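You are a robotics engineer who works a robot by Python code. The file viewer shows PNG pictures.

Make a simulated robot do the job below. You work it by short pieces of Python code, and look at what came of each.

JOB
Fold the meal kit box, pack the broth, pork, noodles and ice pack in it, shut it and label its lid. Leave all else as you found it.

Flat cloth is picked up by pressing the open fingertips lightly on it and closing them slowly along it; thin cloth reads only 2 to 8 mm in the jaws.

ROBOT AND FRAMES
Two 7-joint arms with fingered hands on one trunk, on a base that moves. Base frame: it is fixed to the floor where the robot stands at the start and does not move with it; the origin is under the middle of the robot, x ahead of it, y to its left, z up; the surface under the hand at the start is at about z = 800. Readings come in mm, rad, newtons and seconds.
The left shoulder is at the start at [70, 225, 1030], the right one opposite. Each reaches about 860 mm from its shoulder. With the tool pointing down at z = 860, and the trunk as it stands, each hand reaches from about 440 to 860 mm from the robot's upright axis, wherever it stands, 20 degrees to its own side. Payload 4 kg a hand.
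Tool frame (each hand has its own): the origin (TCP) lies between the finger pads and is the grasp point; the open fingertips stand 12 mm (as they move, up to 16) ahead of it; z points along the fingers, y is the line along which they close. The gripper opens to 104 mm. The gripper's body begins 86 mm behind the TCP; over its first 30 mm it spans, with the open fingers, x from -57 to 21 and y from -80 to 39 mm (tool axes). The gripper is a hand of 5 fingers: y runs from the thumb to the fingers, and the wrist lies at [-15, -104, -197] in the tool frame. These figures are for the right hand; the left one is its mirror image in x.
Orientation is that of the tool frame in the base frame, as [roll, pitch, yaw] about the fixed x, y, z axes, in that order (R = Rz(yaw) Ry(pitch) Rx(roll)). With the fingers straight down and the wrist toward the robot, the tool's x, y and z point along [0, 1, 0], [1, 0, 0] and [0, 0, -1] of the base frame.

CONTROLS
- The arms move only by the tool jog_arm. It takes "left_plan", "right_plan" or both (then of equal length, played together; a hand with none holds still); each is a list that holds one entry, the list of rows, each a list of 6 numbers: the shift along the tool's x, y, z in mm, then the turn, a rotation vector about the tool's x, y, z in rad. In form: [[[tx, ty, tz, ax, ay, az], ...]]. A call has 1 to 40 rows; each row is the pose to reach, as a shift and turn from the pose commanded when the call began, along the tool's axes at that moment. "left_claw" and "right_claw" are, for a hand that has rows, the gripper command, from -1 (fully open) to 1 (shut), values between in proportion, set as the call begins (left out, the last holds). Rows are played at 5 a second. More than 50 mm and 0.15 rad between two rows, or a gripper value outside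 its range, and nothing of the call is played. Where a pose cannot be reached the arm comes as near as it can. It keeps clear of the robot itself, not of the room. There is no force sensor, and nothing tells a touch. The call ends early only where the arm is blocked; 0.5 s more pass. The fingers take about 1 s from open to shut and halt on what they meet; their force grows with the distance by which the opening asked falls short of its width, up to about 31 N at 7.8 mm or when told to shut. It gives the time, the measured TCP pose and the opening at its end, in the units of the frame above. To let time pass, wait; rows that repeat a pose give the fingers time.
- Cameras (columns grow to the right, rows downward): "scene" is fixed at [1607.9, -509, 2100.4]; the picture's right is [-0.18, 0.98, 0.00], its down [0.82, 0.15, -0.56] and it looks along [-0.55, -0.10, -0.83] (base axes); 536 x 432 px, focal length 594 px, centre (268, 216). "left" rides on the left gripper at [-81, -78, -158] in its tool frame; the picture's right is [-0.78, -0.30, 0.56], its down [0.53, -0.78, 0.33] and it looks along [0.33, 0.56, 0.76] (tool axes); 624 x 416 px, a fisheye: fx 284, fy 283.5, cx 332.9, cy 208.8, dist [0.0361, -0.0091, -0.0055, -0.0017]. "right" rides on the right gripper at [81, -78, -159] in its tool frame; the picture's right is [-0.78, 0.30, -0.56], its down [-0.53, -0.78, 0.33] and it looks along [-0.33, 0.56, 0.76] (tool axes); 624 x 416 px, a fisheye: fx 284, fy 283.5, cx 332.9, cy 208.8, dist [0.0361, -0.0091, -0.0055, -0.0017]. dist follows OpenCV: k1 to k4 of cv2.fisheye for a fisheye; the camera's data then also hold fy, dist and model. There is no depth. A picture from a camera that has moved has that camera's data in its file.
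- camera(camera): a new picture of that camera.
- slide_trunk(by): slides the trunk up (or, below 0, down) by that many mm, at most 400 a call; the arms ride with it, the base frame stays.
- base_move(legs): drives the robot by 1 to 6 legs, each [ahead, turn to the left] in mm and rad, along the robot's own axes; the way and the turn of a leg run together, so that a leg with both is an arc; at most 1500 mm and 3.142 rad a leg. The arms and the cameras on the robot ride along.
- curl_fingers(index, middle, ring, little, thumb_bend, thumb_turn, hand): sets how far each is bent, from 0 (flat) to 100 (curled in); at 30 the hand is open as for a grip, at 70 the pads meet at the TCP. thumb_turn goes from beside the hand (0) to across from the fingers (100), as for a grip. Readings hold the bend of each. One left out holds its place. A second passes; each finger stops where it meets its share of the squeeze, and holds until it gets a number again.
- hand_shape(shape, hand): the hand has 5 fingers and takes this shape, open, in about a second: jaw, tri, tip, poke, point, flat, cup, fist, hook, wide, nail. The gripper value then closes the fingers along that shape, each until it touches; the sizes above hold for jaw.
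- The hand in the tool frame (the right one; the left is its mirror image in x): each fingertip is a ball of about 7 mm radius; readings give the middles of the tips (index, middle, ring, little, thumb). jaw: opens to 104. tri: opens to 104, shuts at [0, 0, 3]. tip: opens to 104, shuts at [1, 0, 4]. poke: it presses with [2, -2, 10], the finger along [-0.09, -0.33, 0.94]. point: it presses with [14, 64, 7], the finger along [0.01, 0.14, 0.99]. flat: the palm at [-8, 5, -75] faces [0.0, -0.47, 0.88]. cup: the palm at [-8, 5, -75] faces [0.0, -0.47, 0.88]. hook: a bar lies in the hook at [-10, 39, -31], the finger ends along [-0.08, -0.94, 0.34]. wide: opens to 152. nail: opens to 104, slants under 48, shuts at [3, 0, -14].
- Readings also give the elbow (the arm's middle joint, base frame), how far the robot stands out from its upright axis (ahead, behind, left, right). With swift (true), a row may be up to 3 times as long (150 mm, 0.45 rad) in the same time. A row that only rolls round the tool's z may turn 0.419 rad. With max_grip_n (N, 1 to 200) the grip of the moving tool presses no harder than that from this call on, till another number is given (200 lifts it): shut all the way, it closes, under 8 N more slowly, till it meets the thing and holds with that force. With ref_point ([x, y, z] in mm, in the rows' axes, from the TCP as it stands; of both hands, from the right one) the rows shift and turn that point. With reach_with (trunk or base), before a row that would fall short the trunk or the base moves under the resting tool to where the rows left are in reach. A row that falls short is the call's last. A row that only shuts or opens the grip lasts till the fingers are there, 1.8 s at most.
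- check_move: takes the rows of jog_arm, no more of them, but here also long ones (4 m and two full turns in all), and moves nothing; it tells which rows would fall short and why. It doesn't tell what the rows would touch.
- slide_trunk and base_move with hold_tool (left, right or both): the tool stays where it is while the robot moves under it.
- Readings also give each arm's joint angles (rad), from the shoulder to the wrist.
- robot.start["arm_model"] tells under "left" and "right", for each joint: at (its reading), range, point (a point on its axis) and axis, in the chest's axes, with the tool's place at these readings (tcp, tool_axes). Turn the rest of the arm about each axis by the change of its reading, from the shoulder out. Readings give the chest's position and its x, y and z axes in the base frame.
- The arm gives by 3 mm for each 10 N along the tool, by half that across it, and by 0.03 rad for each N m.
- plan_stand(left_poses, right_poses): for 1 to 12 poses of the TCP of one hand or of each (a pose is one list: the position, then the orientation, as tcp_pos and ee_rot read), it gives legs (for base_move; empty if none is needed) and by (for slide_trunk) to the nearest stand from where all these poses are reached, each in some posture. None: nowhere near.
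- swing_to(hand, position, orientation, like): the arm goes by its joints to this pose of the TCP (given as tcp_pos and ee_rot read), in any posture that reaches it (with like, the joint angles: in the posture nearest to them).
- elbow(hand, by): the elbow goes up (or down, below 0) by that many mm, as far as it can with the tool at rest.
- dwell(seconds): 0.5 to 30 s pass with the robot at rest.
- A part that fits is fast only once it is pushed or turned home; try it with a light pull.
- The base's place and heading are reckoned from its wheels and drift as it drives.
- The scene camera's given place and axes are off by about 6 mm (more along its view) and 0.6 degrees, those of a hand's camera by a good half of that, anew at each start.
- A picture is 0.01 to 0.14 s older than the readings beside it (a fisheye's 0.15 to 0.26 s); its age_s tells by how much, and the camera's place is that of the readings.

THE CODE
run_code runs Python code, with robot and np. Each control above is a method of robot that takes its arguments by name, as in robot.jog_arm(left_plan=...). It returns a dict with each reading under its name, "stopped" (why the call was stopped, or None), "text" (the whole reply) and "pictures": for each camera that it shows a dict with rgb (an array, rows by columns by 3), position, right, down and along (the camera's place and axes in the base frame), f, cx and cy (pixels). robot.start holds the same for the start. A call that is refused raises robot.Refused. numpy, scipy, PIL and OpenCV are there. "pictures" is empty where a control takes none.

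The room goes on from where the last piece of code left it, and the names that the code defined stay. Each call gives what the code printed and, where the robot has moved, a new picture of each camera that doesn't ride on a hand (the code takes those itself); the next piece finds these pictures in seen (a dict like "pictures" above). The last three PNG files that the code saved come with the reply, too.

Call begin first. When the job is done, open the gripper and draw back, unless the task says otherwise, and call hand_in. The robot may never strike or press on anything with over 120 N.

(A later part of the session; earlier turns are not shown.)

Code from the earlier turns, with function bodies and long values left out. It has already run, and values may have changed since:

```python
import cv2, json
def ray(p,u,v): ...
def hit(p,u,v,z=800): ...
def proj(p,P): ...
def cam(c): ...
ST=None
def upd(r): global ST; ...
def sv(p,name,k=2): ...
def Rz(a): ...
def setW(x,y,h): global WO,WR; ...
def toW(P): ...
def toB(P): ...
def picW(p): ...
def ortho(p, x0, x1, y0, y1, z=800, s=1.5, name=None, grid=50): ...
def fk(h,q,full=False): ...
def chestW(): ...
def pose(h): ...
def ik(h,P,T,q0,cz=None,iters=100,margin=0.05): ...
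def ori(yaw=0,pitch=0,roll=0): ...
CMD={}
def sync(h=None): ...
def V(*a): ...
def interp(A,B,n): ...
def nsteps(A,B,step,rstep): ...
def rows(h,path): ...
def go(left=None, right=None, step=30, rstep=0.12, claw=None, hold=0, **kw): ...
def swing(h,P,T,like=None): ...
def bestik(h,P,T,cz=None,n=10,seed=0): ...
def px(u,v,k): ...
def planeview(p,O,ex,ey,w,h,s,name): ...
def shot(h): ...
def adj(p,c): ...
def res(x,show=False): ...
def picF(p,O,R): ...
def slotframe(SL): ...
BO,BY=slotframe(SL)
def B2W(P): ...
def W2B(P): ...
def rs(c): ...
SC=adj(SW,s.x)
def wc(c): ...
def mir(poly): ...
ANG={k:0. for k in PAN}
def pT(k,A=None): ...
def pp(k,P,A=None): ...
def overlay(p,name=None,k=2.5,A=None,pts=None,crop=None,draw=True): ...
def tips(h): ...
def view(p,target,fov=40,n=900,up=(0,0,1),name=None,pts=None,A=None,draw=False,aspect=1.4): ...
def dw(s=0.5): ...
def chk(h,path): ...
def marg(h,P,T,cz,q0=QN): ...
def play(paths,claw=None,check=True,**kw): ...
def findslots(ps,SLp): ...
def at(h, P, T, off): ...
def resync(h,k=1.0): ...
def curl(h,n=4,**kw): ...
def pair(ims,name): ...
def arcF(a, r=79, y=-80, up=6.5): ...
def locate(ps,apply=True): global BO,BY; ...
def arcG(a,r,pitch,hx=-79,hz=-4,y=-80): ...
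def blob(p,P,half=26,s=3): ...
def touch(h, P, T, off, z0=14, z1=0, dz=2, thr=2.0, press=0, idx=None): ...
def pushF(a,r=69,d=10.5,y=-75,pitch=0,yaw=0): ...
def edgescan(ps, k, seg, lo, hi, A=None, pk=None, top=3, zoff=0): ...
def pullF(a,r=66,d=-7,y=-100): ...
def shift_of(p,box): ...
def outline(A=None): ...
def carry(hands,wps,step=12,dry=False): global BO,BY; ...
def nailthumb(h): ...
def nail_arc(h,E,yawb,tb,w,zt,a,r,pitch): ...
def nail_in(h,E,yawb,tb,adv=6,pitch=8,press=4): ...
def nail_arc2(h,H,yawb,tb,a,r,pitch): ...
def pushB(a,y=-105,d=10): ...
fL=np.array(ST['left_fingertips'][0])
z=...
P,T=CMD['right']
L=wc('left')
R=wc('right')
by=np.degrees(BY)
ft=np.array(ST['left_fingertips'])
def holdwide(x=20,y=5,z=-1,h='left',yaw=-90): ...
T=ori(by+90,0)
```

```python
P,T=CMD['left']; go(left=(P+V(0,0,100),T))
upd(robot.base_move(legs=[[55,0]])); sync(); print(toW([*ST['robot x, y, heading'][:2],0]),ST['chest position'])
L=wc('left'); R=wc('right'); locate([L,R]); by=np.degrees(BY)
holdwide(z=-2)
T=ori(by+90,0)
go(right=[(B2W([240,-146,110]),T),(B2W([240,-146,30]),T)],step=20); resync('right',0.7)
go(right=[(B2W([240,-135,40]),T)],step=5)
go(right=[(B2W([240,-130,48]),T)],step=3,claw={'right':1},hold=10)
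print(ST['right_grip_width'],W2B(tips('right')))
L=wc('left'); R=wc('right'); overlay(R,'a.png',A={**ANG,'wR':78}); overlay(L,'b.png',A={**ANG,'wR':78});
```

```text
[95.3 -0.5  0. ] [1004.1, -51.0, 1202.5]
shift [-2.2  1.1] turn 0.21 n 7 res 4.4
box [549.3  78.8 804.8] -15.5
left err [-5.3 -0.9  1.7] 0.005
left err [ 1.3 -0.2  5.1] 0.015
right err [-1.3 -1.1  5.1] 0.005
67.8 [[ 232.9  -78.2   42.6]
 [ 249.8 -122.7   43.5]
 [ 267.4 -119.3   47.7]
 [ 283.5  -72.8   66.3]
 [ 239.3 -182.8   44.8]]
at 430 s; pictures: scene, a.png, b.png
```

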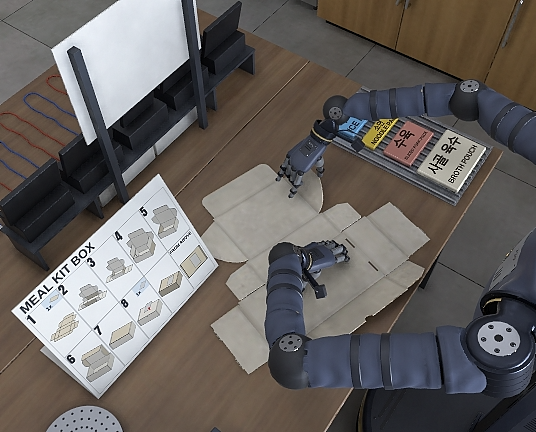

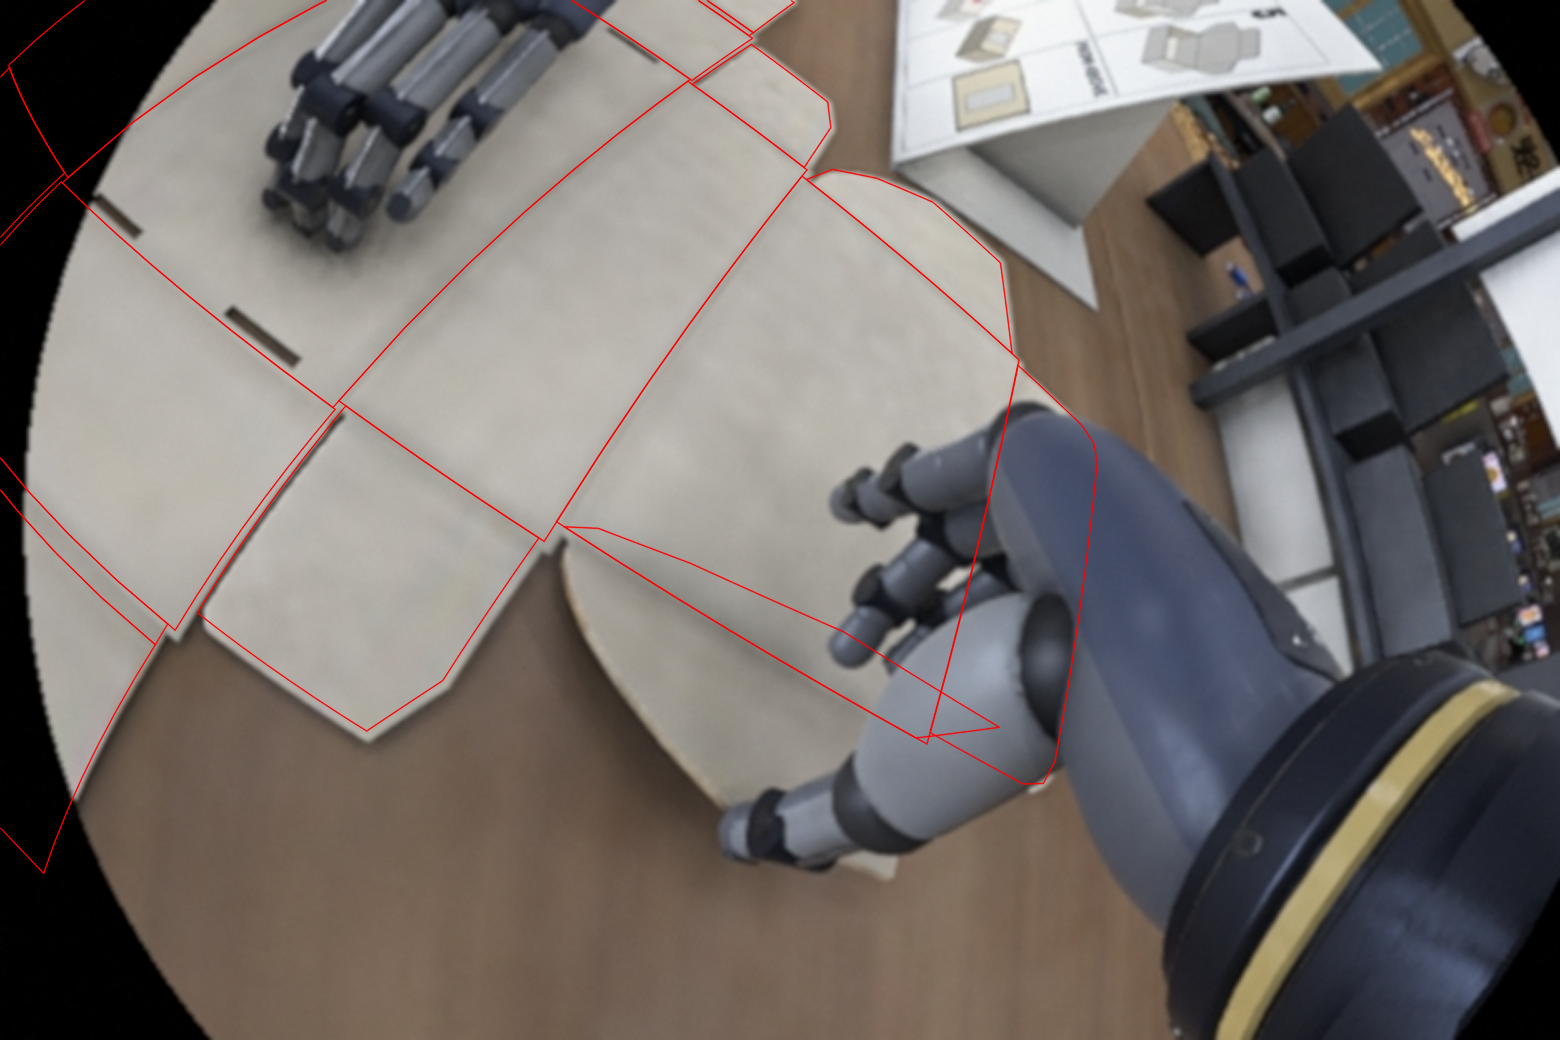

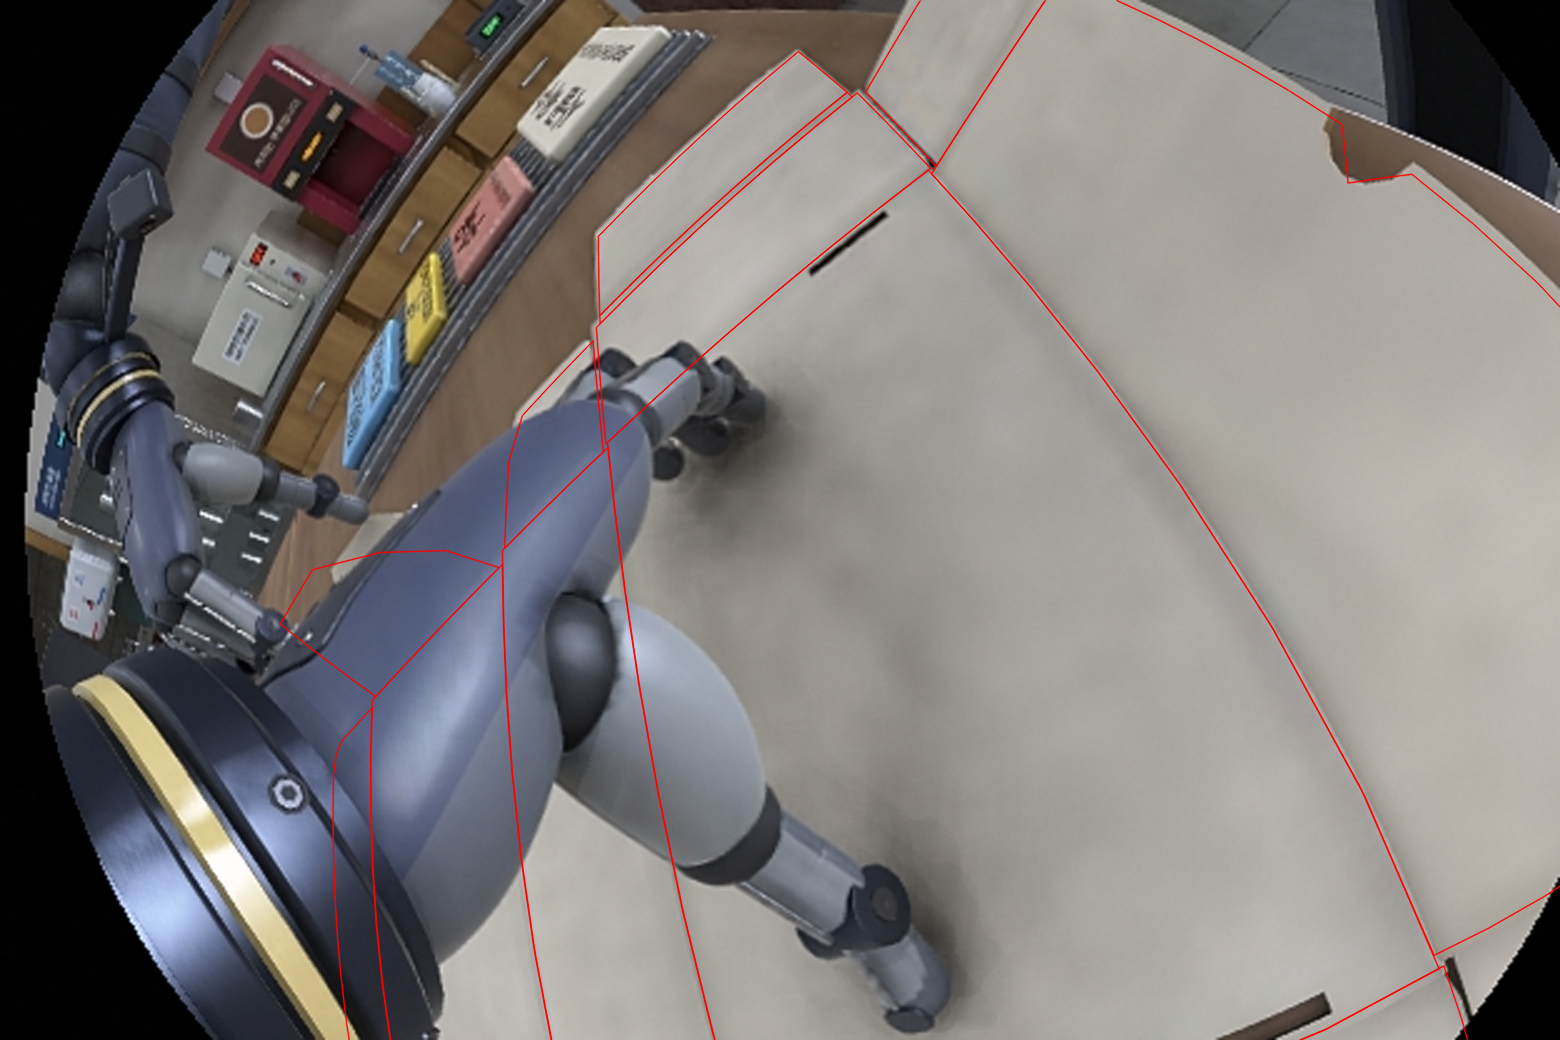

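```python
go(right=[(B2W([240,-146,48]),T)],step=5,claw={'right':-1},hold=6)
R=wc('right'); edgescan([R],'wR',[(176,-146),(198,-167),(236,-190)],10,60)
go(right=[(B2W([240,-146,22]),T),(B2W([240,-112,24]),T),(B2W([240,-104,34]),T)],step=5); print(W2B(tips('right')))
go(right=[(B2W([240,-129,42]),T)],step=5,claw={'right':1},hold=8)
print(ST['right_grip_width'],W2B(tips('right')))
L=wc('left'); R=wc('right'); overlay(R,'a.png',A={**ANG,'wR':78}); overlay(L,'b.png',A={**ANG,'wR':78});
```

```text
wR [(27.5, 15.0), (59.0, 2.5), (53.5, 1.5)]
right err [ 0.9 -4.   3.3] 0.008
[[ 235.6  -49.3   33.7]
 [ 252.7  -49.    33.5]
 [ 270.   -49.1   36.8]
 [ 284.5  -50.8   55.5]
 [ 241.9 -167.7   37. ]]
45.4 [[ 232.9 -124.3   35.5]
 [ 250.  -119.5   36.7]
 [ 267.2 -119.4   41.6]
 [ 282.1 -117.8   53.9]
 [ 238.9 -188.5   39.1]]
at 441 s; pictures: scene, a.png, b.png
```

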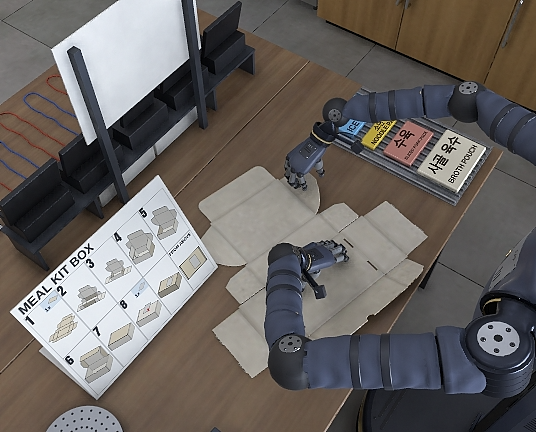

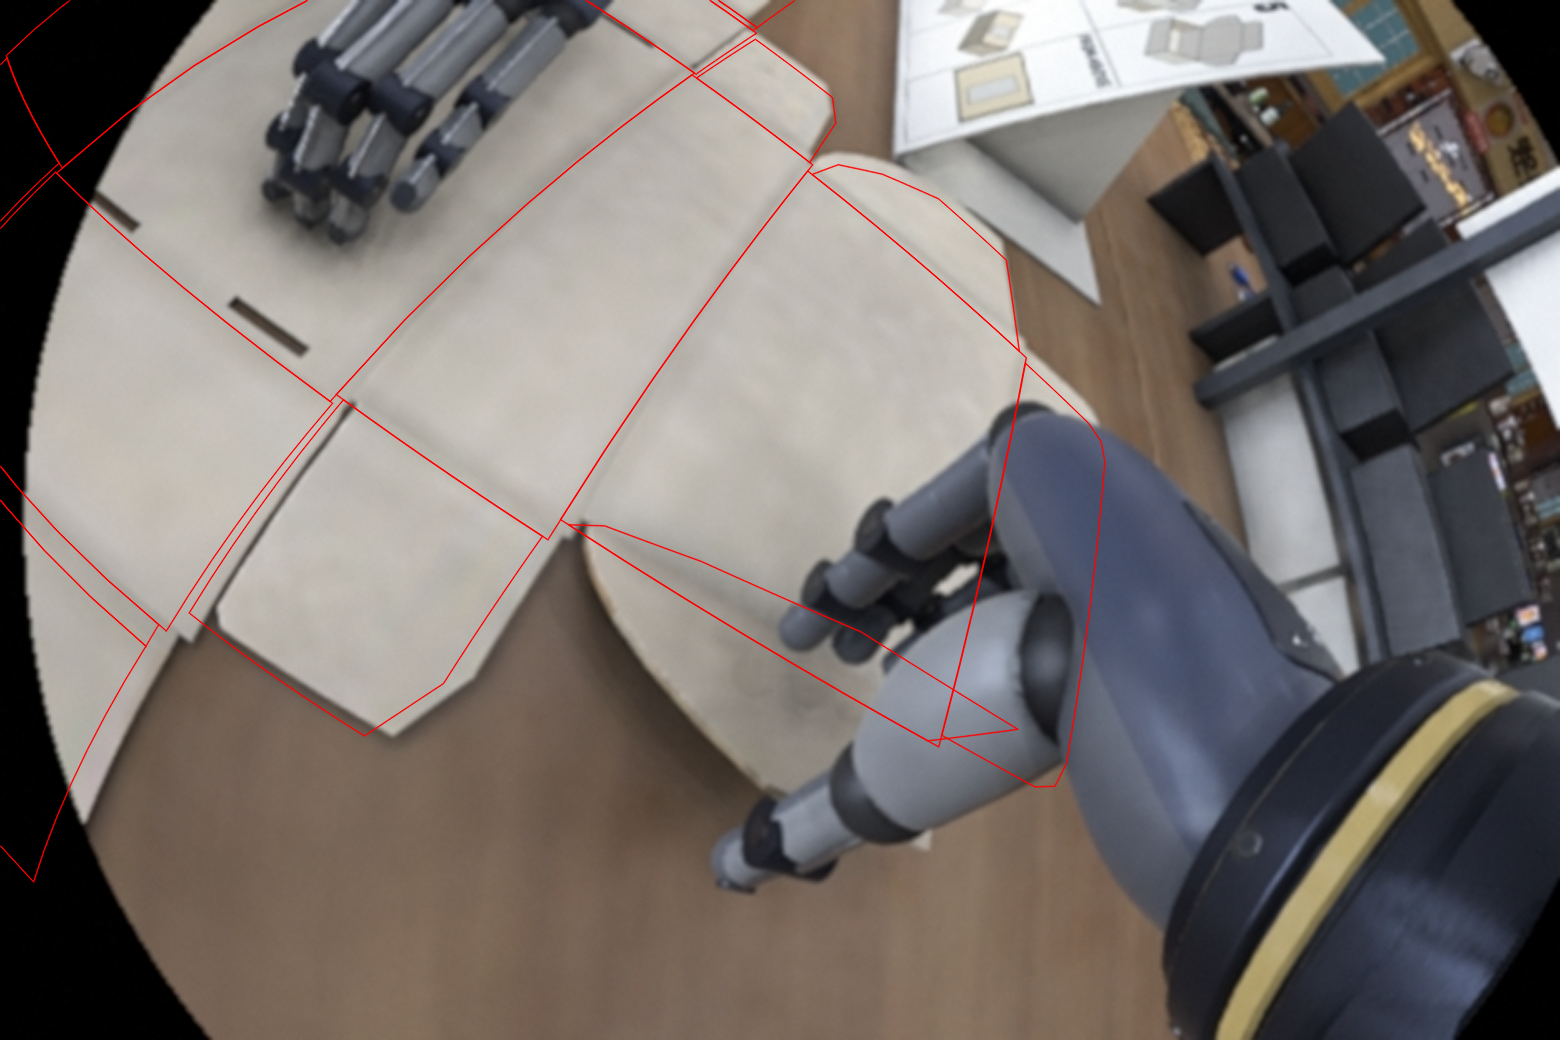

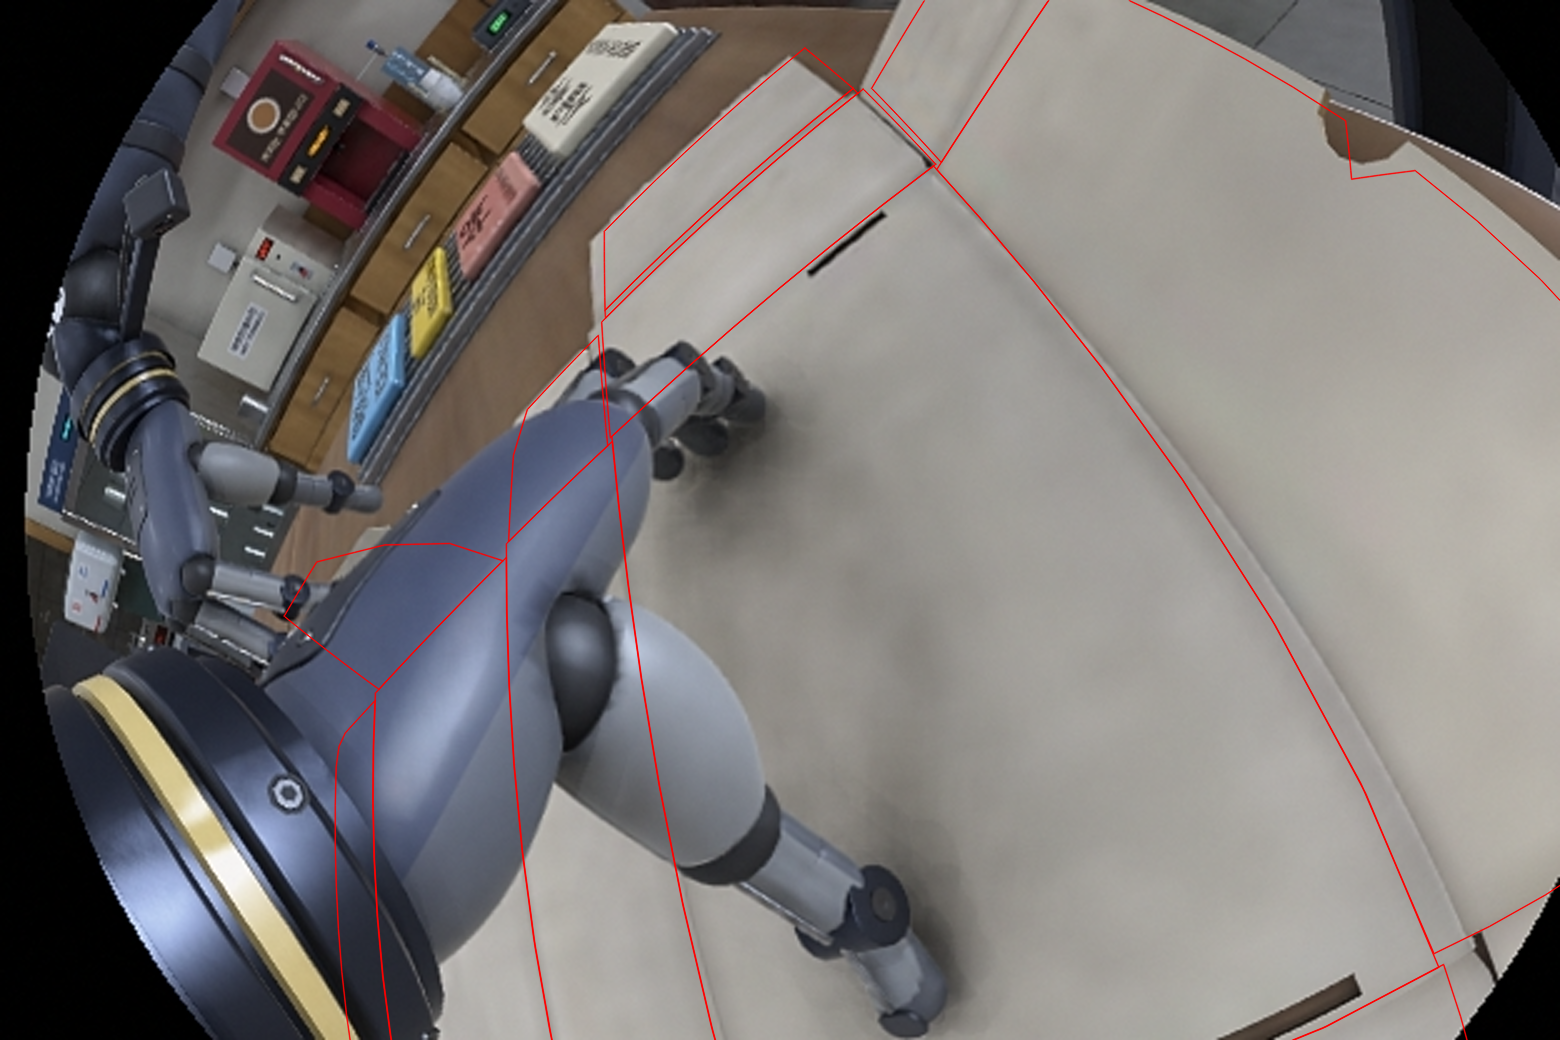

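```python
go(right=[(B2W([235,-150,70]),T),(B2W([230,-210,90]),ori(by+90,40))],step=12,claw={'right':0.55},hold=5)
L=wc('left'); R=wc('right'); locate([L,R]); by=np.degrees(BY); print(ST['right_grip_width'],ST['right_fingertips'])
edgescan([R],'wR',[(176,-146),(198,-167),(236,-190)],10,60)
overlay(R,'a.png',A={**ANG,'wR':28});
```

```text
shift [ 1.  -3.5] turn 0.14 n 3 res 1.2
box [549.4  75.1 804.8] -15.36
23.5 [[6.3, 17.3, 4.9], [-11.0, 19.7, 4.1], [-28.3, 18.8, -0.4], [-43.7, 21.4, -12.7], [0.6, -20.4, 2.3]]
wR [(34.5, 15.0), (22.0, 1.2), (17.0, 1.2)]
at 446 s; pictures: scene, a.png
```

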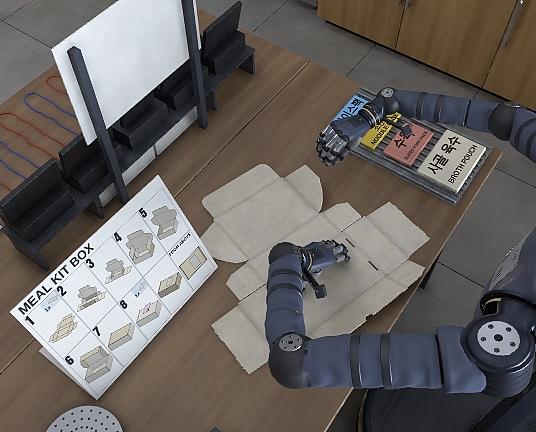

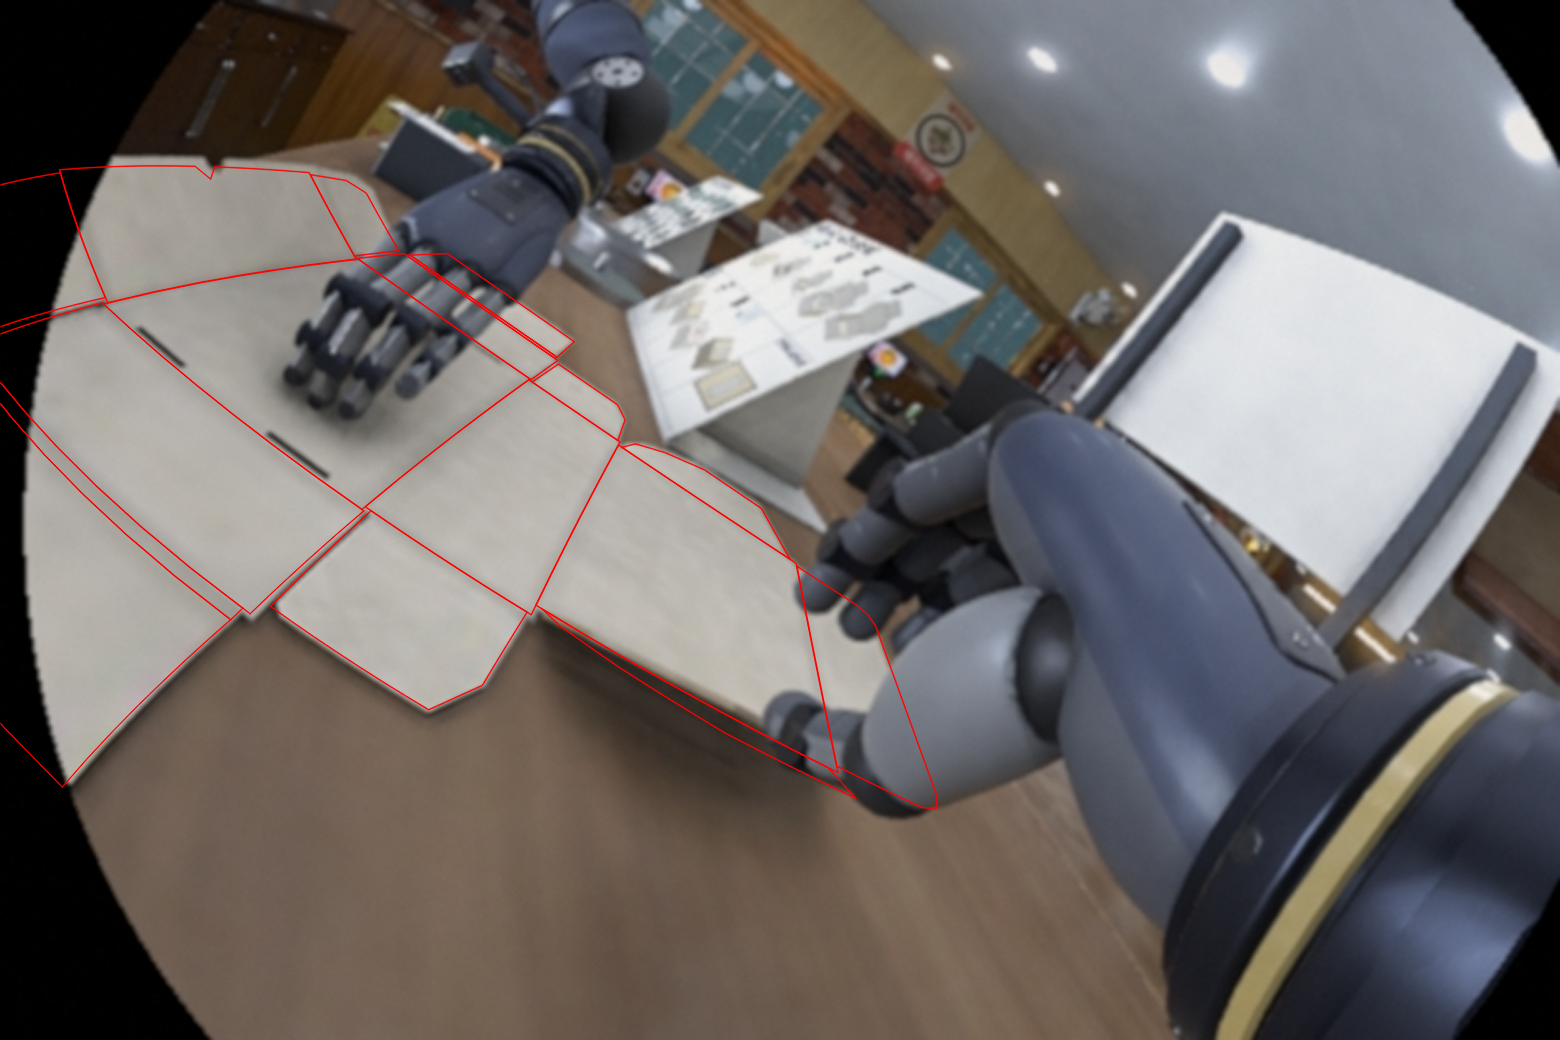

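```python
T=ori(by+90,45)
def wpt(r,a,x=250): return B2W([x,-118-r*np.cos(np.radians(a)),-2+r*np.sin(np.radians(a))])
go(right=[(wpt(105,40),T)],step=15); resync('right',0.7)
go(right=[(wpt(80,36),T),(wpt(56,39),T)],step=6)
go(right=(None,None),claw={'right':1},hold=8); print(ST['right_grip_width'],W2B(tips('right')))
assert ST['right_grip_width']<8
P,Tl=CMD['left']; go(left=(P+V(0,0,70),Tl))
ANG['wR']=40
carry(['right'],[(552,45,-19.5)],step=8)
L=wc('left'); R=wc('right'); locate([L,R]); overlay(R,'a.png'); overlay(wc('scene'),'s.png',4,crop=(150,100,470,400)); print(pp('wL',[(236,190),(295,190)]))
```

```text
right err [-2.6  1.6  0.2] 0.007
right err [-2.6  1.8  0.4] 0.007
0.0 [[ 240.7 -155.4   32.6]
 [ 259.  -156.6   35.4]
 [ 275.2 -157.6   35.2]
 [ 290.3 -168.5   42.8]
 [ 246.8 -165.1   25.6]]
(552, 45, -19.5) card 35 rack 47
shift [ 5.9 11.7] turn -1.95 n 4 res 3.0
box [561.4  54.1 804.8] -21.45
[[850.6 144.6 804.8]
 [905.5 123.  804.8]]
at 455 s; pictures: scene, a.png, s.png
```

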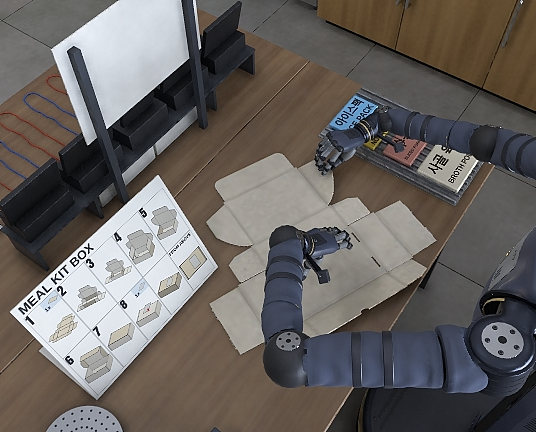

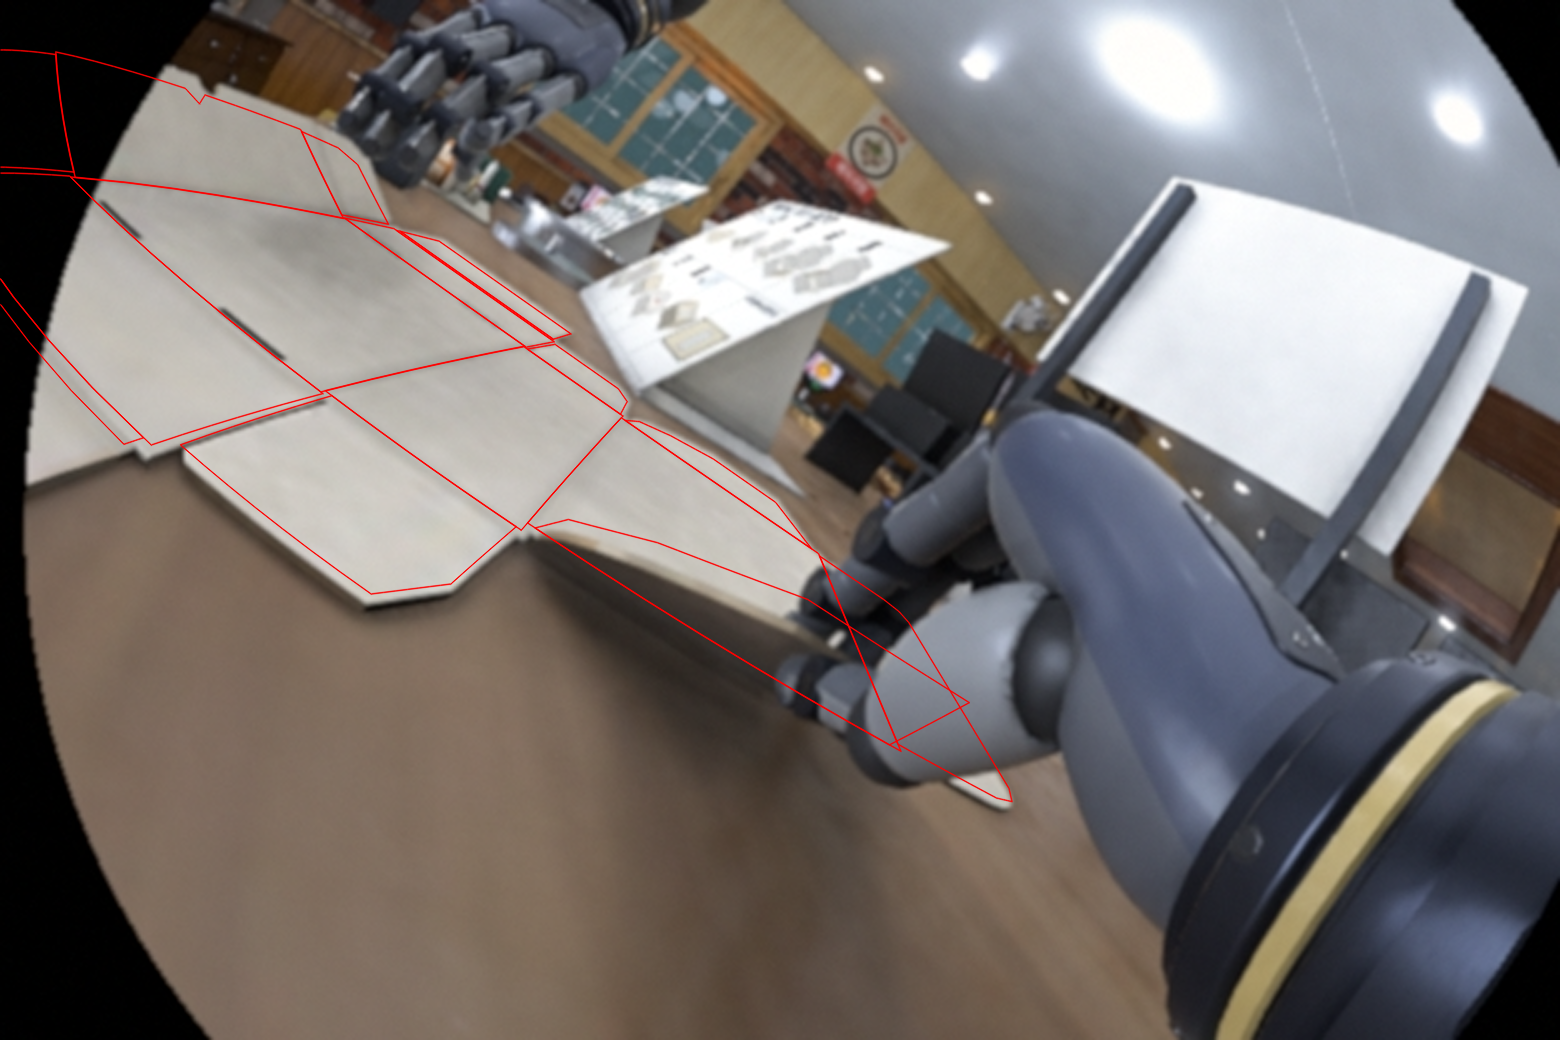

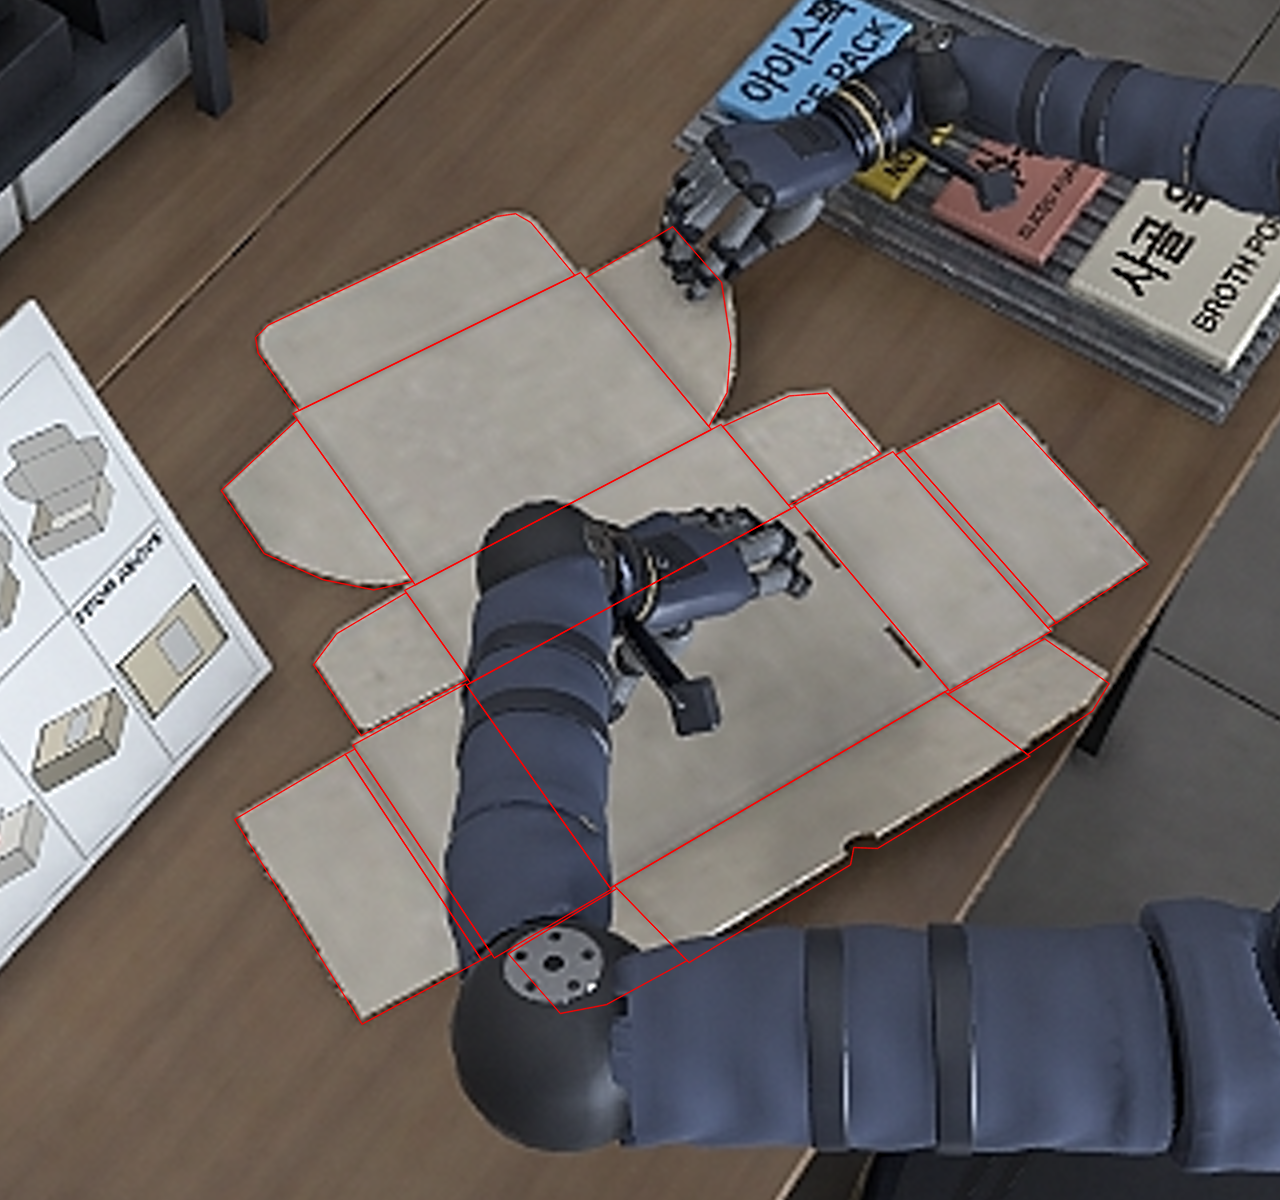

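```python
by=np.degrees(BY)
holdwide(x=-38,y=0,z=-3)
P,T=CMD['right']; go(right=(P,T),claw={'right':0.55},hold=5)
go(right=[(P-55*T[:,2],T),(B2W([235,-200,110]),ori(by+90,20))],step=12)
upd(robot.hand_shape(shape='flat',hand='right')); dw(1.5); print(curl('right',thumb_bend=100)); 
L=wc('left'); R=wc('right'); locate([L,R]); by=np.degrees(BY)
ixR=np.array(ST['right_fingertips'][0]); mdR=np.array(ST['right_fingertips'][1]); print(ST['right_fingertips'])
T=ori(by+90,0)
go(right=[at('right',B2W([250,-170,80]),T,mdR)]); resync('right',0.7)
go(right=[at('right',B2W([250,-170,45]),T,mdR),at('right',B2W([250,-177,22]),T,mdR)],step=6,hold=1); print(W2B(tips('right')))
go(right=[at('right',B2W([250,-180,60]),T,mdR),at('right',B2W([235,-240,45]),ori(by+90,14),mdR)],step=15)
R=wc('right'); edgescan([R],'wR',[(176,-146),(198,-167),(236,-190)],0,40); overlay(R,'a.png',A={**ANG,'wR':15});
```

```text
left err [ 1.8 -1.4  6.7] 0.015
[0.0, 0.0, 0.0, 0.0, 97.0, 0.0]
shift [ 1.  -2.5] turn -0.21 n 2 res 0.3
box [561.4  51.4 804.8] -21.66
[[12.2, 96.2, -24.8], [-10.2, 106.4, -19.3], [-32.6, 98.2, -24.0], [-55.1, 76.9, -36.3], [40.5, 43.8, -53.1]]
[[ 225.7 -187.6   27.5]
 [ 248.1 -176.1   23.2]
 [ 270.5 -185.5   26.8]
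 [ 293.  -206.9   38.9]
 [ 197.4 -240.2   55.4]]
wR [(27.5, 15.0), (1.5, 5.9), (5.5, 3.7)]
at 474 s; pictures: scene, a.png
```

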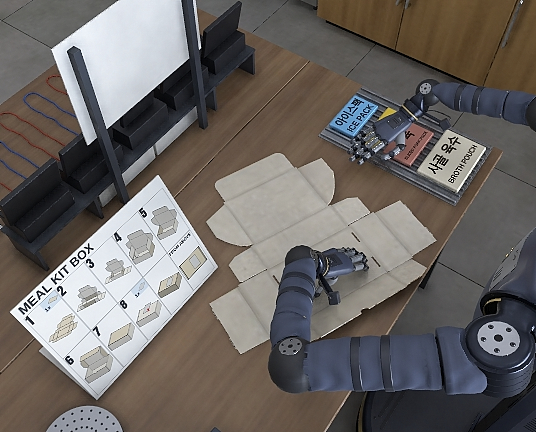

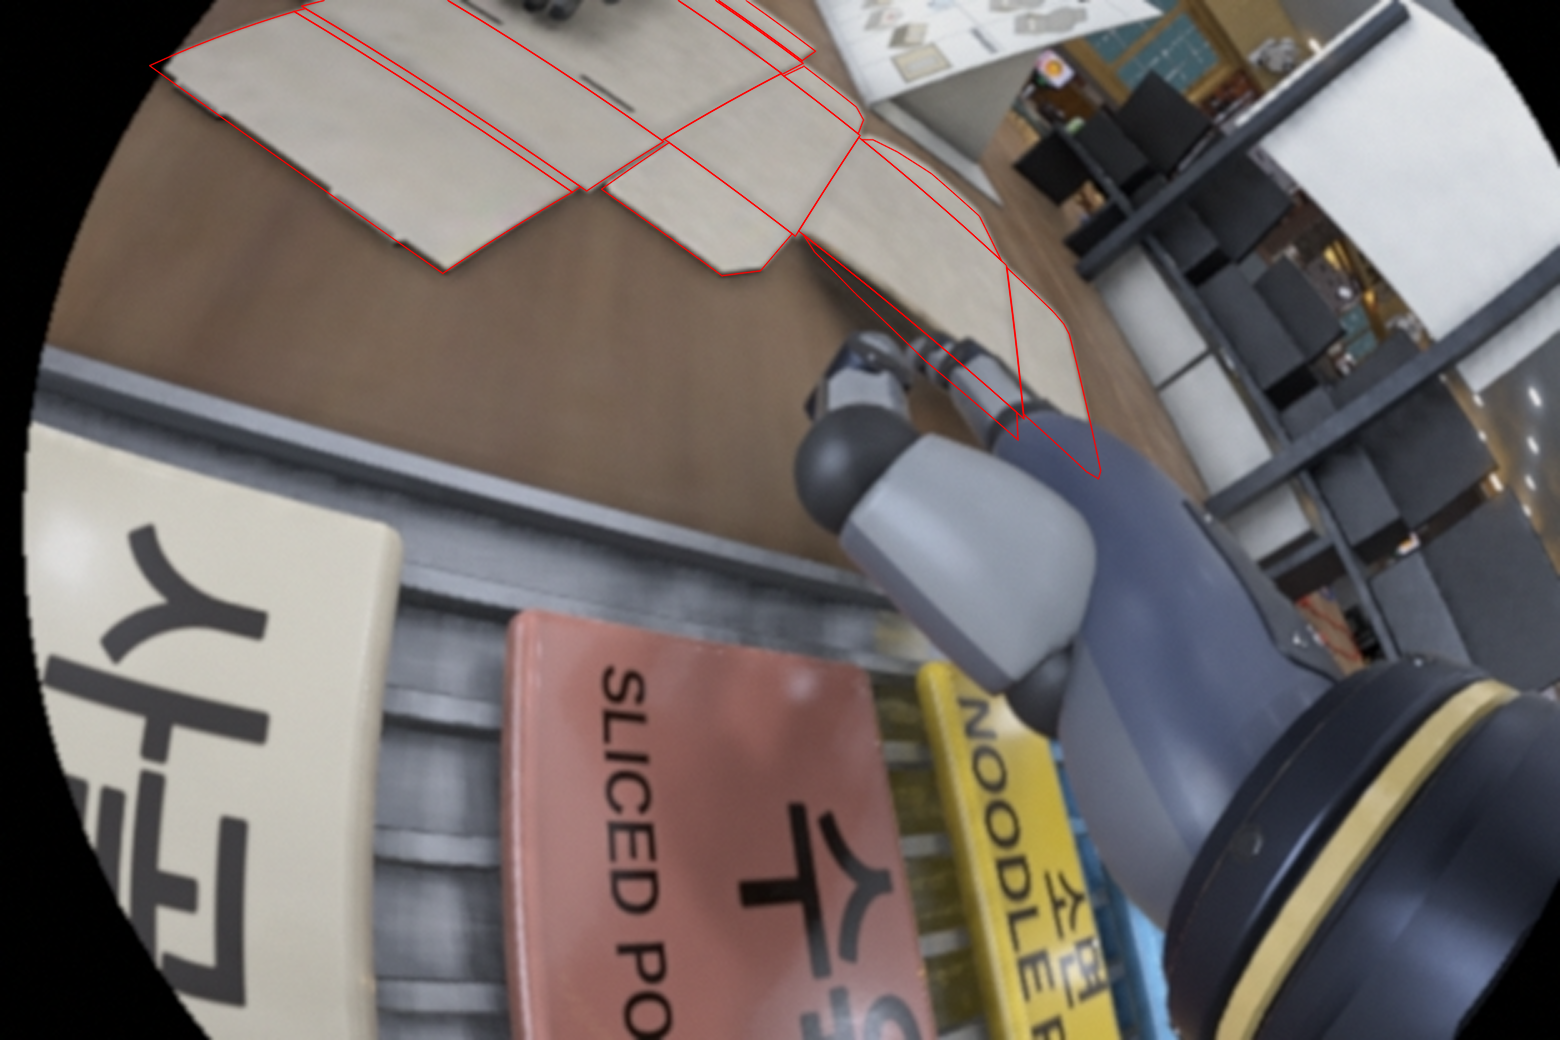

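```python
go(right=[at('right',B2W([250,-175,65]),T,mdR),at('right',B2W([250,-175,40]),T,mdR),at('right',B2W([250,-177,12]),T,mdR)],step=10,hold=2); print(W2B(tips('right')))
go(right=[at('right',B2W([250,-180,60]),T,mdR),at('right',B2W([255,-215,100]),ori(by+80,0),mdR)],step=15)
R=wc('right'); edgescan([R],'wR',[(176,-146),(198,-167),(236,-190)],0,40); overlay(R,'a.png',A={**ANG,'wR':15}); overlay(wc('scene'),'s.png',5,A={**ANG,'wR':15},crop=(230,120,430,280));
```

```text
[[ 225.3 -187.6   17.1]
 [ 249.3 -176.5   12.1]
 [ 270.1 -185.6   16.3]
 [ 292.6 -207.    28.5]
 [ 197.9 -241.    46.1]]
wR [(18.0, 14.3)]
at 479 s; pictures: scene, a.png, s.png
```

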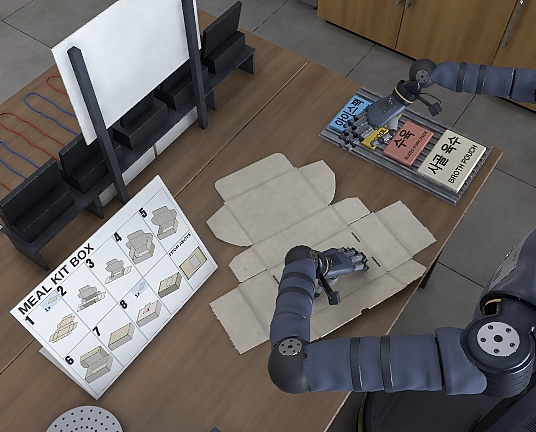

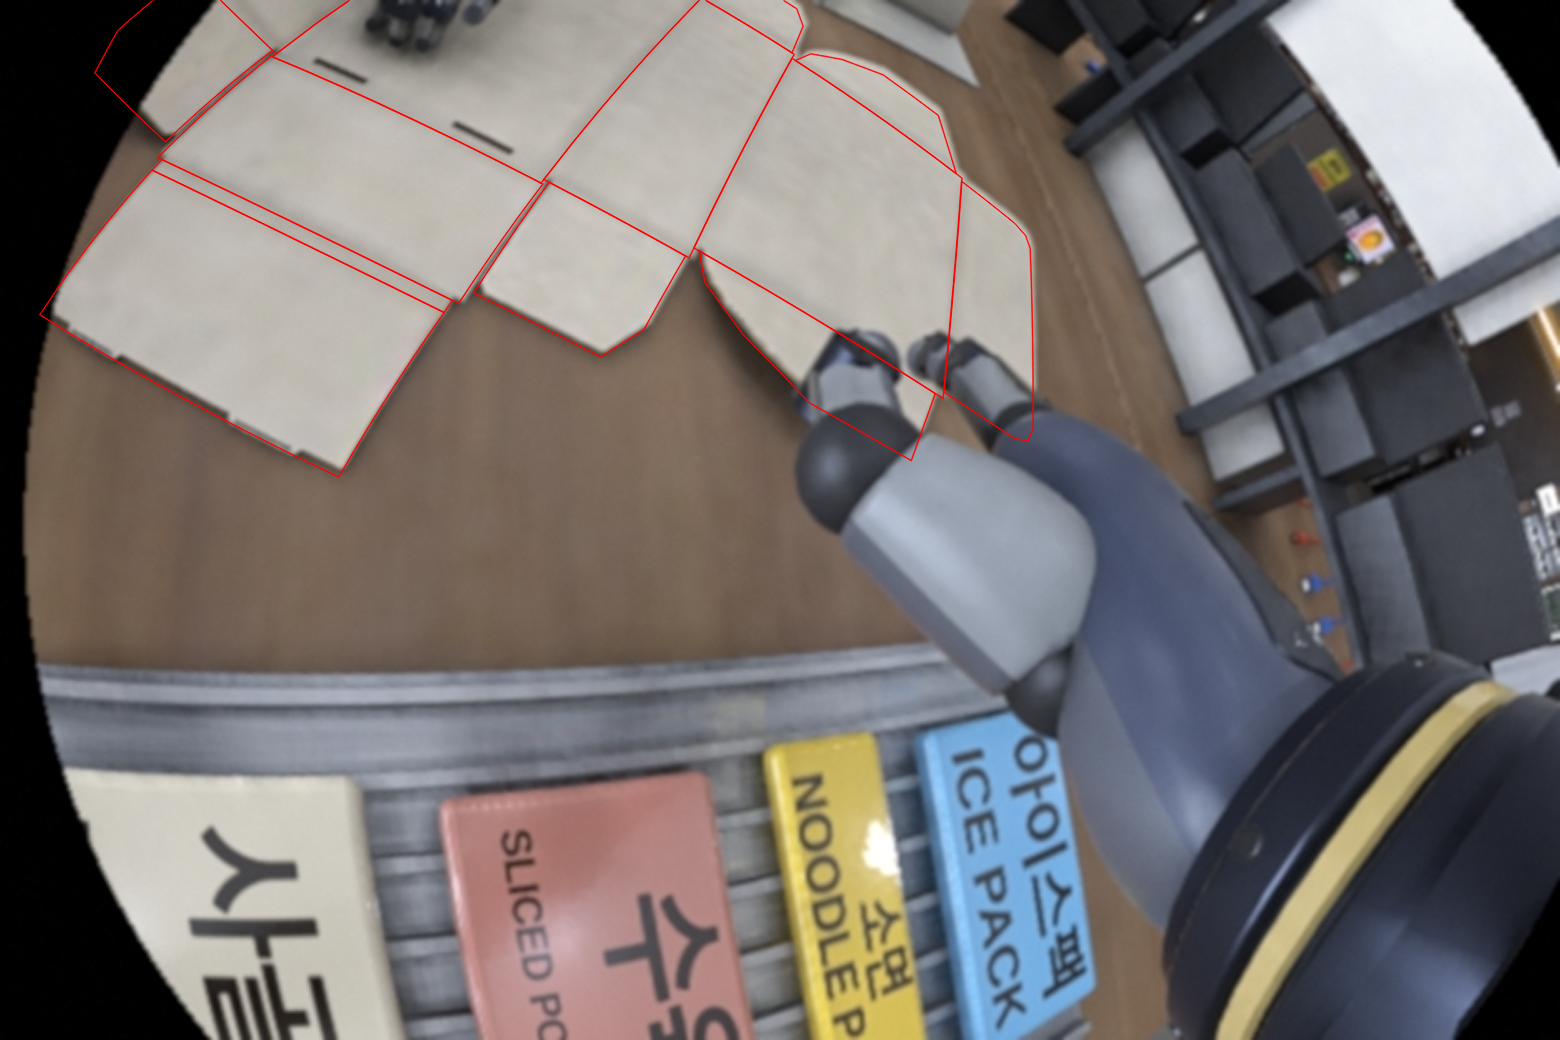

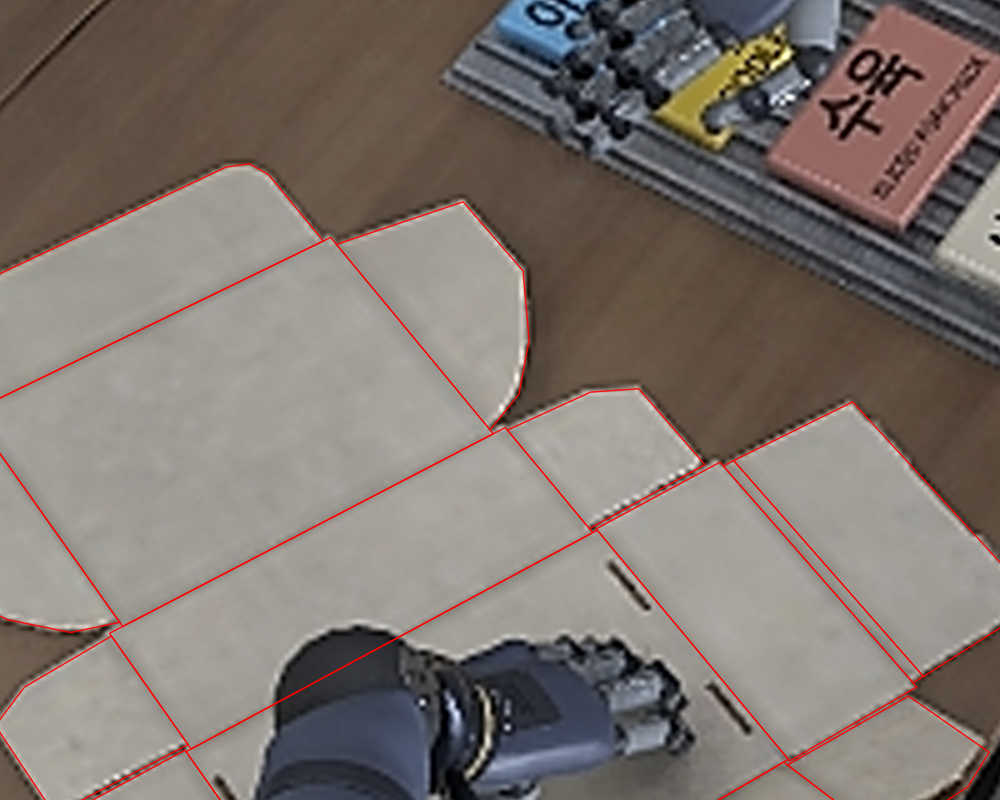

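```python
ANG['wR']=18
R1=R
go(right=(V(640,-520,1010),ori(10,0))); R2=wc('right')
def tri(obs):
    A=np.zeros((3,3)); b=np.zeros(3)
    for p,uv in obs:
        d=ray(p,*uv); M=np.eye(3)-np.outer(d,d); A+=M; b+=M@np.array(p['position'])
    X=np.linalg.solve(A,b); return X
def zmatch(p1,p2,box,zs):
    best=[]
    for z in zs:
        a=ortho(p1,*box,z=z,s=1.5,grid=0).astype(float).mean(2); b=ortho(p2,*box,z=z,s=1.5,grid=0).astype(float).mean(2)
        a=a-cv2.GaussianBlur(a,(0,0),8); b=b-cv2.GaussianBlur(b,(0,0),8)
        r=cv2.matchTemplate(a.astype(np.float32),b[4:-4,4:-4].astype(np.float32),cv2.TM_CCOEFF_NORMED); best.append((round(float(r[4,4]),2),z))
    return sorted(best)[::-1][:3]
S=dict(SC); 
for nm,box in [('broth',(430,530,-520,-370)),('pork',(575,645,-490,-370)),('noodle',(690,730,-500,-370)),('ice',(765,835,-490,-370))]:
    print(nm,zmatch(R2,SC,box,range(810,870,2)),zmatch(R2,R1,box,range(810,870,2)))
sv(R2,'a.png',2.5); ortho(R2,360,880,-620,-260,z=835,s=2.5,name='b.png',grid=20);
```

```text
broth [(0.62, 834), (0.6, 836), (0.31, 838)] [(0.2, 832), (0.19, 830), (0.18, 834)]
pork [(0.03, 856), (0.02, 854), (0.01, 832)] [(0.35, 834), (0.35, 832), (0.32, 836)]
noodle [(0.08, 868), (0.08, 858), (0.07, 866)] [(0.29, 832), (0.28, 834), (0.22, 830)]
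ice [(0.2, 810), (0.19, 820), (0.15, 812)] [(0.97, 834), (0.89, 836), (0.83, 832)]
at 482 s; pictures: scene, a.png, b.png
```

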